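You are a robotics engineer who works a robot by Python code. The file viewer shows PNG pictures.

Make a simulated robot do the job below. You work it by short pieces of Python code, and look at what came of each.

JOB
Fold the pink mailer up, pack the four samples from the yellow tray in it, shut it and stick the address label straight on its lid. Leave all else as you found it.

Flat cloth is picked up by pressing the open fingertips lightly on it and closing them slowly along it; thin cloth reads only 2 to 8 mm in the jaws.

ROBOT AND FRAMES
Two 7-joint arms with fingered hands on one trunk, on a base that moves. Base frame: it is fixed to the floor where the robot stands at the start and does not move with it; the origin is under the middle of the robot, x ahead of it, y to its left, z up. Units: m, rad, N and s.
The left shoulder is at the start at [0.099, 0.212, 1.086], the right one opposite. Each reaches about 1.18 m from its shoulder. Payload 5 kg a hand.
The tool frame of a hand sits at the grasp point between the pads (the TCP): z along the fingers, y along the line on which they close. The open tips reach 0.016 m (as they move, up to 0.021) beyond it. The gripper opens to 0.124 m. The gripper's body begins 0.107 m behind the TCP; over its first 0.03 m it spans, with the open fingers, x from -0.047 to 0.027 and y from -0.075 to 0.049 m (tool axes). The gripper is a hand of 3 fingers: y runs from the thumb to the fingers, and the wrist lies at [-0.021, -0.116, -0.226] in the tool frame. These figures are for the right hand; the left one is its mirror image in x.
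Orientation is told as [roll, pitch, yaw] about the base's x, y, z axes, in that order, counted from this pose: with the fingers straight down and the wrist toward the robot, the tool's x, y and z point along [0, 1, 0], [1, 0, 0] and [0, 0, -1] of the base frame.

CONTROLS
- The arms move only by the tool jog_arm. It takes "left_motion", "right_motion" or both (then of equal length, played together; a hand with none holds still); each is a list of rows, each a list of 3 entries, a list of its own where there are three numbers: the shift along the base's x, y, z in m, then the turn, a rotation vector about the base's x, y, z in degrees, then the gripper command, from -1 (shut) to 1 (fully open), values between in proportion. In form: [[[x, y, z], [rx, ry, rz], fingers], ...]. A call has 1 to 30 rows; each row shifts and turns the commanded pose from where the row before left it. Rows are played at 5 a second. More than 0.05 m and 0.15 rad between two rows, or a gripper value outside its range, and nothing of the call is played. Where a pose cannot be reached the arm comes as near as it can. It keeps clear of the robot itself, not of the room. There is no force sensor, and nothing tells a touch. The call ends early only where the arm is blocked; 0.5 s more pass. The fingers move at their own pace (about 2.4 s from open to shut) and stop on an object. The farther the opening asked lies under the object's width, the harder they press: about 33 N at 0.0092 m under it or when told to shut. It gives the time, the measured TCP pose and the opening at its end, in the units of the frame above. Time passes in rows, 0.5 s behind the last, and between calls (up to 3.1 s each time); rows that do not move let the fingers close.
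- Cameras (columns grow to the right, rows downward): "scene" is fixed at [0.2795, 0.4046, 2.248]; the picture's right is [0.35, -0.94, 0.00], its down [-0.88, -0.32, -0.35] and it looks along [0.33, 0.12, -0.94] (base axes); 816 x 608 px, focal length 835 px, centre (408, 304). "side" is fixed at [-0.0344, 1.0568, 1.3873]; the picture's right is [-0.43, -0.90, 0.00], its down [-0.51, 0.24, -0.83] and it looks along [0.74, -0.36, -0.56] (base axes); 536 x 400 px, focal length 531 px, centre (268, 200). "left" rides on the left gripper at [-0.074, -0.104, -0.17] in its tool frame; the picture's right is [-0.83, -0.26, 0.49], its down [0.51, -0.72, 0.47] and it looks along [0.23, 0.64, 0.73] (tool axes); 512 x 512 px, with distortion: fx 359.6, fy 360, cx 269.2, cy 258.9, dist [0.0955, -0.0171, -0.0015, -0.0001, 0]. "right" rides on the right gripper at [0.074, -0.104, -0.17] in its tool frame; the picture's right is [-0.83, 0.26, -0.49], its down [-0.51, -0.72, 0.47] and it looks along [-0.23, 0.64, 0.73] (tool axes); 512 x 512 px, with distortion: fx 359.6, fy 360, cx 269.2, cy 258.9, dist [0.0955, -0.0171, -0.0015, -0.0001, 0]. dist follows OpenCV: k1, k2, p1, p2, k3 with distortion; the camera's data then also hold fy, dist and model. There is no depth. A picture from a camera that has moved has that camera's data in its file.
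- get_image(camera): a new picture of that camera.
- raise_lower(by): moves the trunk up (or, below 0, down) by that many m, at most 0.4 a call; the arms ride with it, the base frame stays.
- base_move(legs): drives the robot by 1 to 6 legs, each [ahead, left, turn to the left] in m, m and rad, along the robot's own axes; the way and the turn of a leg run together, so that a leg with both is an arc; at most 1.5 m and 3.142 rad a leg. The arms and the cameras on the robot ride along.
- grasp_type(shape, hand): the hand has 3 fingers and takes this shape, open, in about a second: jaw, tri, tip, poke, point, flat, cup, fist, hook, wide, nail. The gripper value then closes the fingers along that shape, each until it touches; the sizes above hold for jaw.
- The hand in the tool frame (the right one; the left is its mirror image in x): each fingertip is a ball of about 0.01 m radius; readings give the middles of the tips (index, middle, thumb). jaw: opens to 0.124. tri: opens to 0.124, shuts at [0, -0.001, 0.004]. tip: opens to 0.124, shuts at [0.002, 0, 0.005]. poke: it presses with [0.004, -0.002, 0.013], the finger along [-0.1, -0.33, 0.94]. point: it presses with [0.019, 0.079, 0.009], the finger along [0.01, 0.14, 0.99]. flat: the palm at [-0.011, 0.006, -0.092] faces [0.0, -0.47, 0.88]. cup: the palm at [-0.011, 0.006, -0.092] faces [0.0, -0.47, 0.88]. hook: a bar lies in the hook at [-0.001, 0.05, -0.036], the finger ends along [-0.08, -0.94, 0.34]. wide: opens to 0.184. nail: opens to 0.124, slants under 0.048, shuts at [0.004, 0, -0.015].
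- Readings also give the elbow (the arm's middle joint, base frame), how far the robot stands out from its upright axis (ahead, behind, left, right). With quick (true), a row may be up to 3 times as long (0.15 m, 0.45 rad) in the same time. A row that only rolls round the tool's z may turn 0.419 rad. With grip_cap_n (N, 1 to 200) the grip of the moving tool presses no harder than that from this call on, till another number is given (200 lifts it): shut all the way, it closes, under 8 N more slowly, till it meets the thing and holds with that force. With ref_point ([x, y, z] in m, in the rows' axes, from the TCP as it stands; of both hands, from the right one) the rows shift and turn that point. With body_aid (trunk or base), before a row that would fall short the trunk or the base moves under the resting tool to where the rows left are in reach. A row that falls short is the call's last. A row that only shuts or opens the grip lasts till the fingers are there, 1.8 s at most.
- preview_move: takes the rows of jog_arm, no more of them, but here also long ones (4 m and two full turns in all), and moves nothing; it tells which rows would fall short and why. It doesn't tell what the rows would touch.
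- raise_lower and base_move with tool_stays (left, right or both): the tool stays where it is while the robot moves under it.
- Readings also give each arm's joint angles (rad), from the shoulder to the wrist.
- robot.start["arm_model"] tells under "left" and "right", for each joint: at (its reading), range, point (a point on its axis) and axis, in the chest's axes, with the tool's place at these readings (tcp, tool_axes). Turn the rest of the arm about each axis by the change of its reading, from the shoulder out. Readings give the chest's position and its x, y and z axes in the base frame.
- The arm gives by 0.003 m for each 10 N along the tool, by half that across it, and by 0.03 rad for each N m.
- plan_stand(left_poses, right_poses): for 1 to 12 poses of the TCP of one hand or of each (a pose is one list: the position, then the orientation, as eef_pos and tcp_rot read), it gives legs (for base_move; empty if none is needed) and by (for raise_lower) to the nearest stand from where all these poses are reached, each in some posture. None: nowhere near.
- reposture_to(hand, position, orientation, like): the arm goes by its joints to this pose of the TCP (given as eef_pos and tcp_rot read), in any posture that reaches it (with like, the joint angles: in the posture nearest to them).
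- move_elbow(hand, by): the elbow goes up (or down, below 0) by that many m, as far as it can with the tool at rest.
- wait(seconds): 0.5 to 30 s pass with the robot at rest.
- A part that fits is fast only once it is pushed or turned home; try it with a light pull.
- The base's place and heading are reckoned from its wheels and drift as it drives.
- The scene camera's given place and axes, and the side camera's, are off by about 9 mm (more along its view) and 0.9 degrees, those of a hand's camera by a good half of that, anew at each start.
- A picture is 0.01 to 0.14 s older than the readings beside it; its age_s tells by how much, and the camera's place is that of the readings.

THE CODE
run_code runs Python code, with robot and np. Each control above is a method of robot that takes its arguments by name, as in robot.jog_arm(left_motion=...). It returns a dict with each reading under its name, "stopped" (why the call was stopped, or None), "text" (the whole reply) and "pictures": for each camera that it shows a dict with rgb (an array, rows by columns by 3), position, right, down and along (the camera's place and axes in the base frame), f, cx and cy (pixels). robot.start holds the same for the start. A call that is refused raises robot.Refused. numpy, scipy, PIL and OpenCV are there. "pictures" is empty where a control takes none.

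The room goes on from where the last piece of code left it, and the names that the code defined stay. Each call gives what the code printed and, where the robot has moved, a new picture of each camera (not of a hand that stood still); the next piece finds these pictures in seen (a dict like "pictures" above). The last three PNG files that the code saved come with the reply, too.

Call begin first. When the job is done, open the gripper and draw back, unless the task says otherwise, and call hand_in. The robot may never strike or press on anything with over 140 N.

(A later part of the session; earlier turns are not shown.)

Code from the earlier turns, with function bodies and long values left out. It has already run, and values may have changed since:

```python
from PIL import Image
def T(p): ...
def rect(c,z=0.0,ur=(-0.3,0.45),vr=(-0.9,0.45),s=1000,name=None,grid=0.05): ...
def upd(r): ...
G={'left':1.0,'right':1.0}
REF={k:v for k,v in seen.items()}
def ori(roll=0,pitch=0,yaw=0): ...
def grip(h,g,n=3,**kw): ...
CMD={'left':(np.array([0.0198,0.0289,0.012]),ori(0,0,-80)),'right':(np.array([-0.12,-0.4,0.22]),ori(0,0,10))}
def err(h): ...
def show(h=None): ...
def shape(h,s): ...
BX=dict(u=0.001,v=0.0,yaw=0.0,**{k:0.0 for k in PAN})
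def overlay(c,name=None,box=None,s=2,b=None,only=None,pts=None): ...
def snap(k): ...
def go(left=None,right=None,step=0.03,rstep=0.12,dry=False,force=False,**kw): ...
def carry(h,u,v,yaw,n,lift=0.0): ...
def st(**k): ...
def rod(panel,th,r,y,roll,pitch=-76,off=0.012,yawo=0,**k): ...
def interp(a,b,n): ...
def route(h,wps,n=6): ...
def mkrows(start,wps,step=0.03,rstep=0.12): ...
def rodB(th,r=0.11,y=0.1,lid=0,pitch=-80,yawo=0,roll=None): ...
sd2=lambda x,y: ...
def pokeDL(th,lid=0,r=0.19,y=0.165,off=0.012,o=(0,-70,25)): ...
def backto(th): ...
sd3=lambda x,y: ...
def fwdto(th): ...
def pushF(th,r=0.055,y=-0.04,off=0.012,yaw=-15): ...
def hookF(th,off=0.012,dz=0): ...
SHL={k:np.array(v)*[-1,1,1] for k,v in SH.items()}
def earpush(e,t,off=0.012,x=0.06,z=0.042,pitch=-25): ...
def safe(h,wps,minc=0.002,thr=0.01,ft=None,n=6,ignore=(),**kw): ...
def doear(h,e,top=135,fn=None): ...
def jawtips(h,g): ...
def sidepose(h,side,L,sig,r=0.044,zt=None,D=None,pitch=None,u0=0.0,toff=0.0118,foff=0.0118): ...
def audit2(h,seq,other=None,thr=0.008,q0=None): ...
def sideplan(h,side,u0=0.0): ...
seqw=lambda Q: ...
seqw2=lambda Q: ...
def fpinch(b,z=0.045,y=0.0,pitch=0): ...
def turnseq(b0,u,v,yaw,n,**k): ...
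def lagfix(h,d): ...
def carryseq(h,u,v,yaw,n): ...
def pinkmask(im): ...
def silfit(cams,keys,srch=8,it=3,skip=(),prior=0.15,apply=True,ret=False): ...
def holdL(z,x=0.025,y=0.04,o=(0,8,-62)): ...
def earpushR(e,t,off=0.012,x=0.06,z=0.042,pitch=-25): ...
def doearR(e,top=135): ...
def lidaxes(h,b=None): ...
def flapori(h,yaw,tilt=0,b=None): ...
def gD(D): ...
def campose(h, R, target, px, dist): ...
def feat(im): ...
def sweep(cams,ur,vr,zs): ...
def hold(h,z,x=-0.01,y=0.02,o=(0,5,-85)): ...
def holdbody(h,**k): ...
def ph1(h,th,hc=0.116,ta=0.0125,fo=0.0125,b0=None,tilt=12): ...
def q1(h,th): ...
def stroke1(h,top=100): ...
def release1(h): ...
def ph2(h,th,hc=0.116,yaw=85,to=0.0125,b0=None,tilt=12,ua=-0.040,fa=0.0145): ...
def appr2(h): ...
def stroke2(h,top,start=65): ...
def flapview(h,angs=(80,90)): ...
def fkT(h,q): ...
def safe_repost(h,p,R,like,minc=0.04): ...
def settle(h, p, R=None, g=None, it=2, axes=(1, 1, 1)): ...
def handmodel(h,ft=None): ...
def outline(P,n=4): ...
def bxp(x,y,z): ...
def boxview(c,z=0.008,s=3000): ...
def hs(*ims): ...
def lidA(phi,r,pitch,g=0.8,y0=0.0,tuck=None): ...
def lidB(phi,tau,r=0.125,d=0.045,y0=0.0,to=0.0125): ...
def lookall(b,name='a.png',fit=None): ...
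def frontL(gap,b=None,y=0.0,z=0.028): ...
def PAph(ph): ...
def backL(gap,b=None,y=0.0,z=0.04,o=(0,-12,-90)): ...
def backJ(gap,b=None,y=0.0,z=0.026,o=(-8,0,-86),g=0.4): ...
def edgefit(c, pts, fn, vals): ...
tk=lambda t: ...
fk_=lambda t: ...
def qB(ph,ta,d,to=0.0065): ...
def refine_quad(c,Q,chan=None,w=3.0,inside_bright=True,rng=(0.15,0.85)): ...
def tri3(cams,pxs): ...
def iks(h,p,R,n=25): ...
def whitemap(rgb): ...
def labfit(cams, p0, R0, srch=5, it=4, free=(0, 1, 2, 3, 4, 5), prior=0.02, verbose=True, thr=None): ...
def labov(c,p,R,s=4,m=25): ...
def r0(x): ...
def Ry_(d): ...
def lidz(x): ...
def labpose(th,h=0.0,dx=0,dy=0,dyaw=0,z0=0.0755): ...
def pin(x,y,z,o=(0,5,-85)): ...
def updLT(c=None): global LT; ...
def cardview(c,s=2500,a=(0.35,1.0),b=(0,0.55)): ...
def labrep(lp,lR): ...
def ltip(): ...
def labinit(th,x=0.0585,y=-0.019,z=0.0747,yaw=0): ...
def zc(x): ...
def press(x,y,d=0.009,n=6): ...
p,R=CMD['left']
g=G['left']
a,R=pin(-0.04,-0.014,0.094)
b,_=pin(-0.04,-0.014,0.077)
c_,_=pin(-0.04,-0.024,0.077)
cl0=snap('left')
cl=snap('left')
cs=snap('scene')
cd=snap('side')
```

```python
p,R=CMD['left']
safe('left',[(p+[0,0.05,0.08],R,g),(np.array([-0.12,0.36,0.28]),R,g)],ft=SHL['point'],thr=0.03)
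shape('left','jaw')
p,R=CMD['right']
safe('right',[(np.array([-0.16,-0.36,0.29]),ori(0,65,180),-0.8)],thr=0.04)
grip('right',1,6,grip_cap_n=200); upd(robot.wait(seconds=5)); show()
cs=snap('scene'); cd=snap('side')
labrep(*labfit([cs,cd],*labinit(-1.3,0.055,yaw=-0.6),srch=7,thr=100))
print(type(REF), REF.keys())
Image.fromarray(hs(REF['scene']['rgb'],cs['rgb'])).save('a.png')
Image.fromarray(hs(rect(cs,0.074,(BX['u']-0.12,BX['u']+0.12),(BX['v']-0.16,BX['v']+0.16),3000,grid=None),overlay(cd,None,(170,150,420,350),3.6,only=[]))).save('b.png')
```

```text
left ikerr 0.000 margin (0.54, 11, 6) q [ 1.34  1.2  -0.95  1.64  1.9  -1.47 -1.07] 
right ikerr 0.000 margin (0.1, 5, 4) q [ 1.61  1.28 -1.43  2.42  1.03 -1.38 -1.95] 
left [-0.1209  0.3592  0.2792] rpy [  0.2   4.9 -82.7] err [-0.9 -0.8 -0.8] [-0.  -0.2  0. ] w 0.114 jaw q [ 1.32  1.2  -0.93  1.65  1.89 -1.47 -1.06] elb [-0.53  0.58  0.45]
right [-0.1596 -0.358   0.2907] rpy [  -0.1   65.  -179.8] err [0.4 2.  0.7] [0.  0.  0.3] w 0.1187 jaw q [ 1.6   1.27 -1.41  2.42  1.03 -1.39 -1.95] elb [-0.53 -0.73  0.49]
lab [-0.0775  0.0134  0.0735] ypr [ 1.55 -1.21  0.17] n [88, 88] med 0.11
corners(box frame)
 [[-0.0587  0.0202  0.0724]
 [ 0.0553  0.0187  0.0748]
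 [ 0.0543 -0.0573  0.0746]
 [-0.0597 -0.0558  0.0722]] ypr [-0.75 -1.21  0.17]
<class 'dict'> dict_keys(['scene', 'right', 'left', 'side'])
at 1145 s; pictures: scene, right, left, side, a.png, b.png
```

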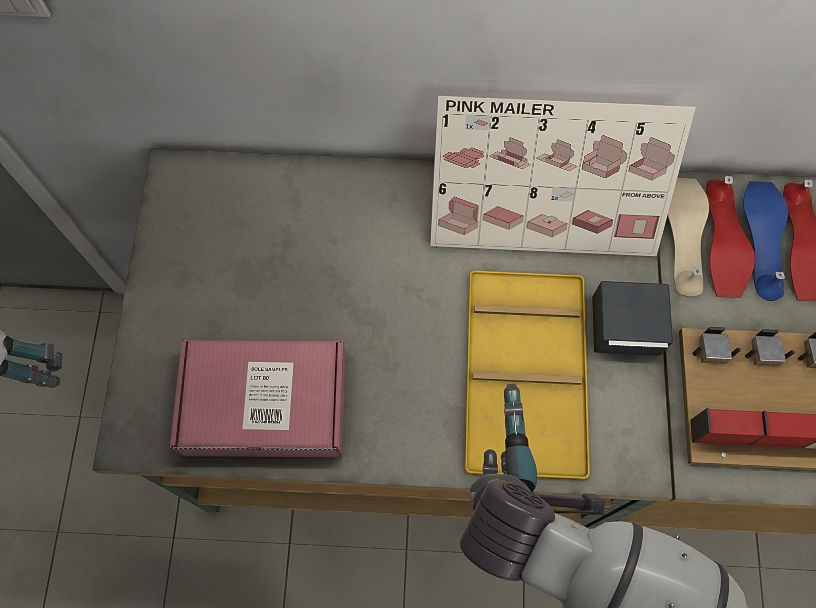

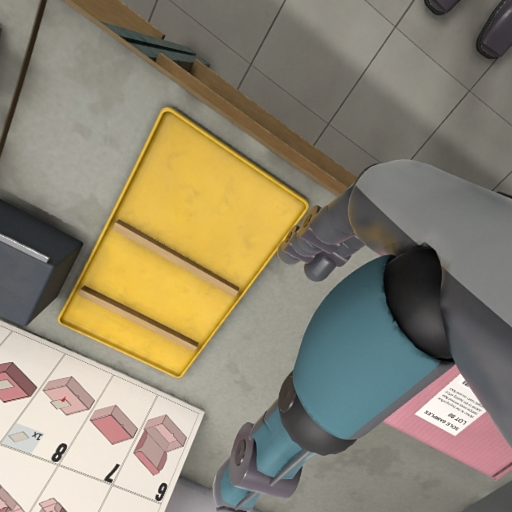

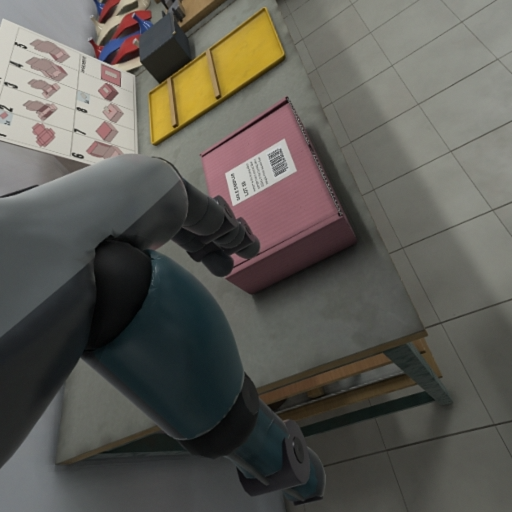

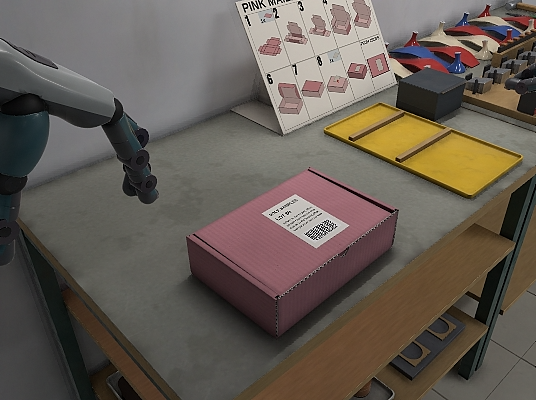

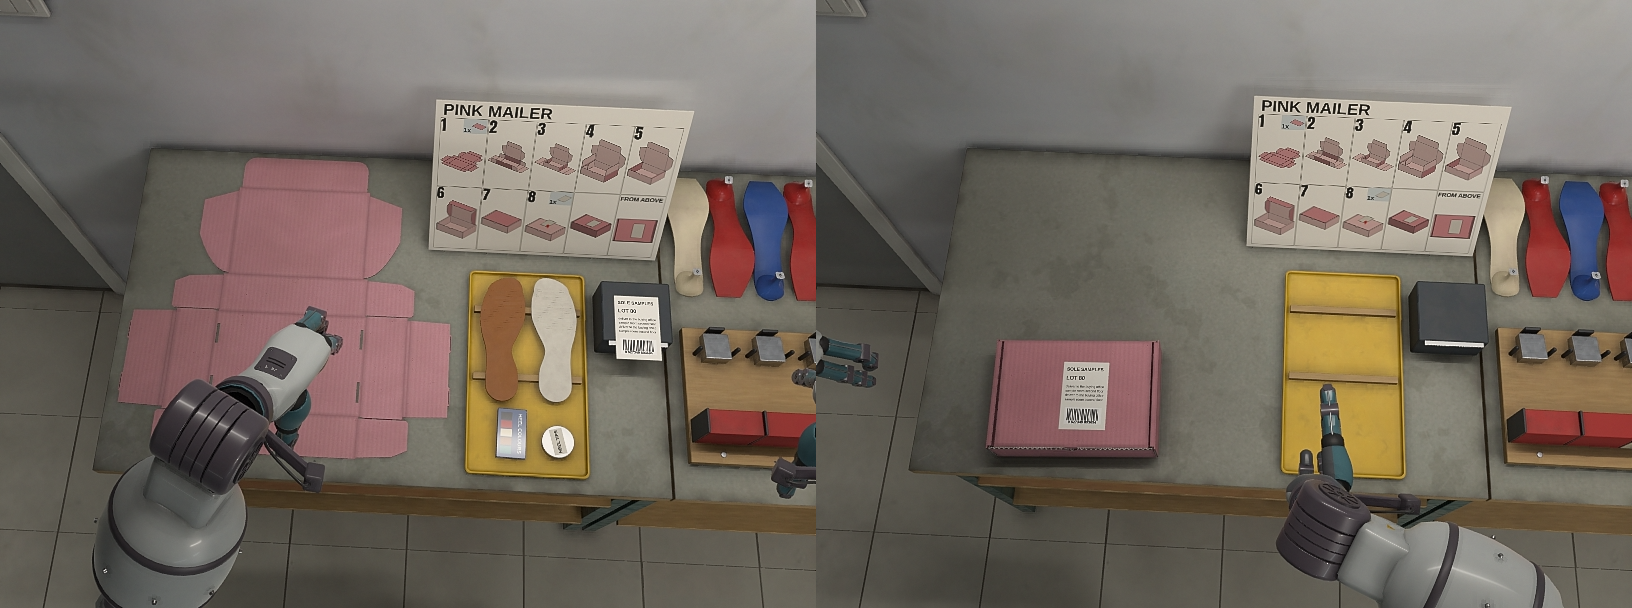

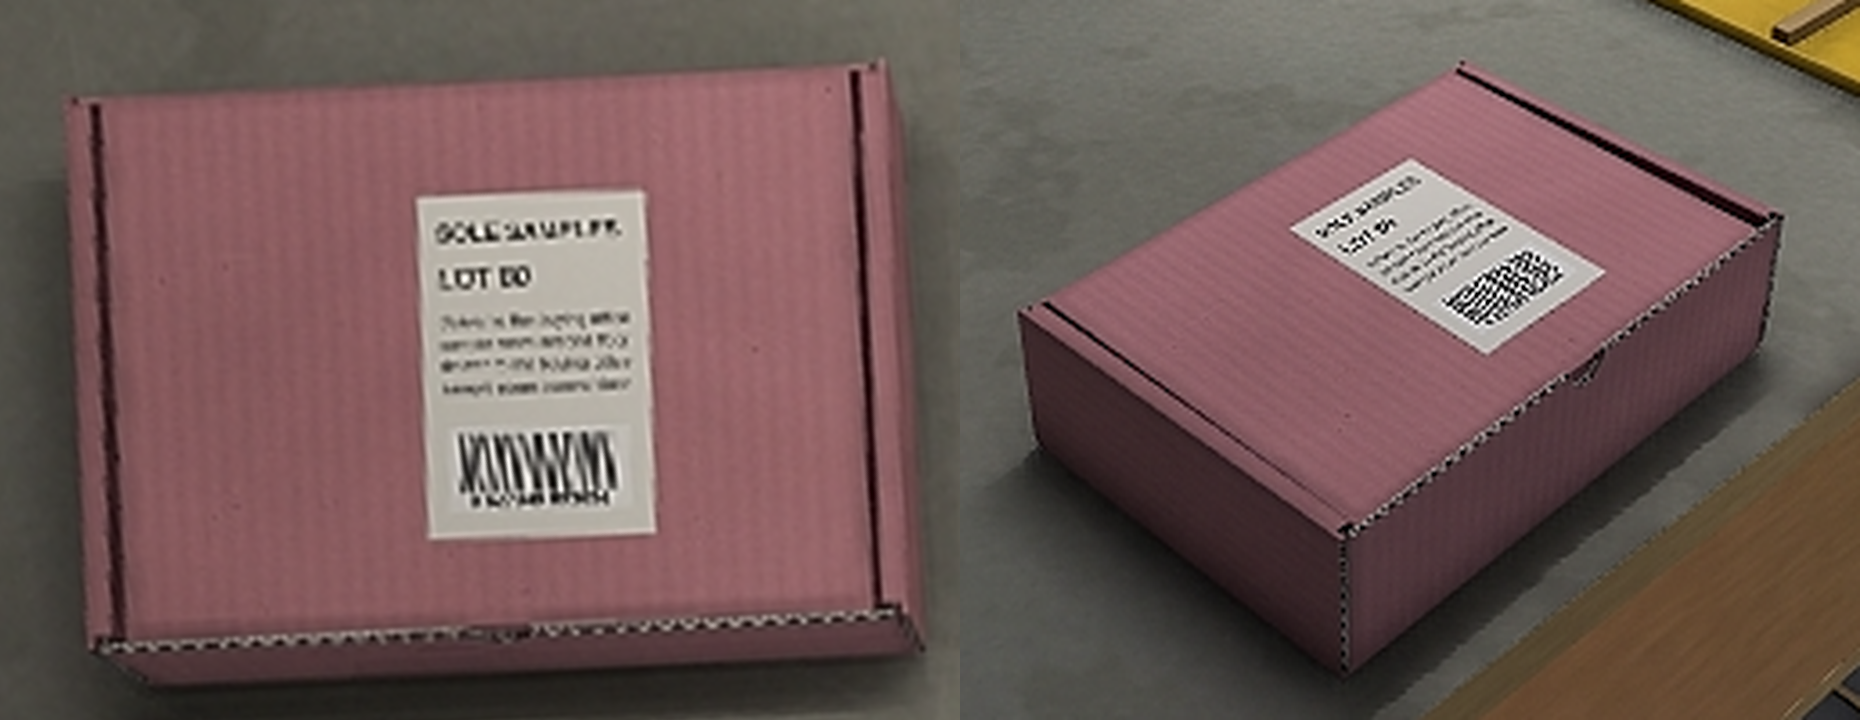

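Request:
hand_in()

```text
Handed in.
```

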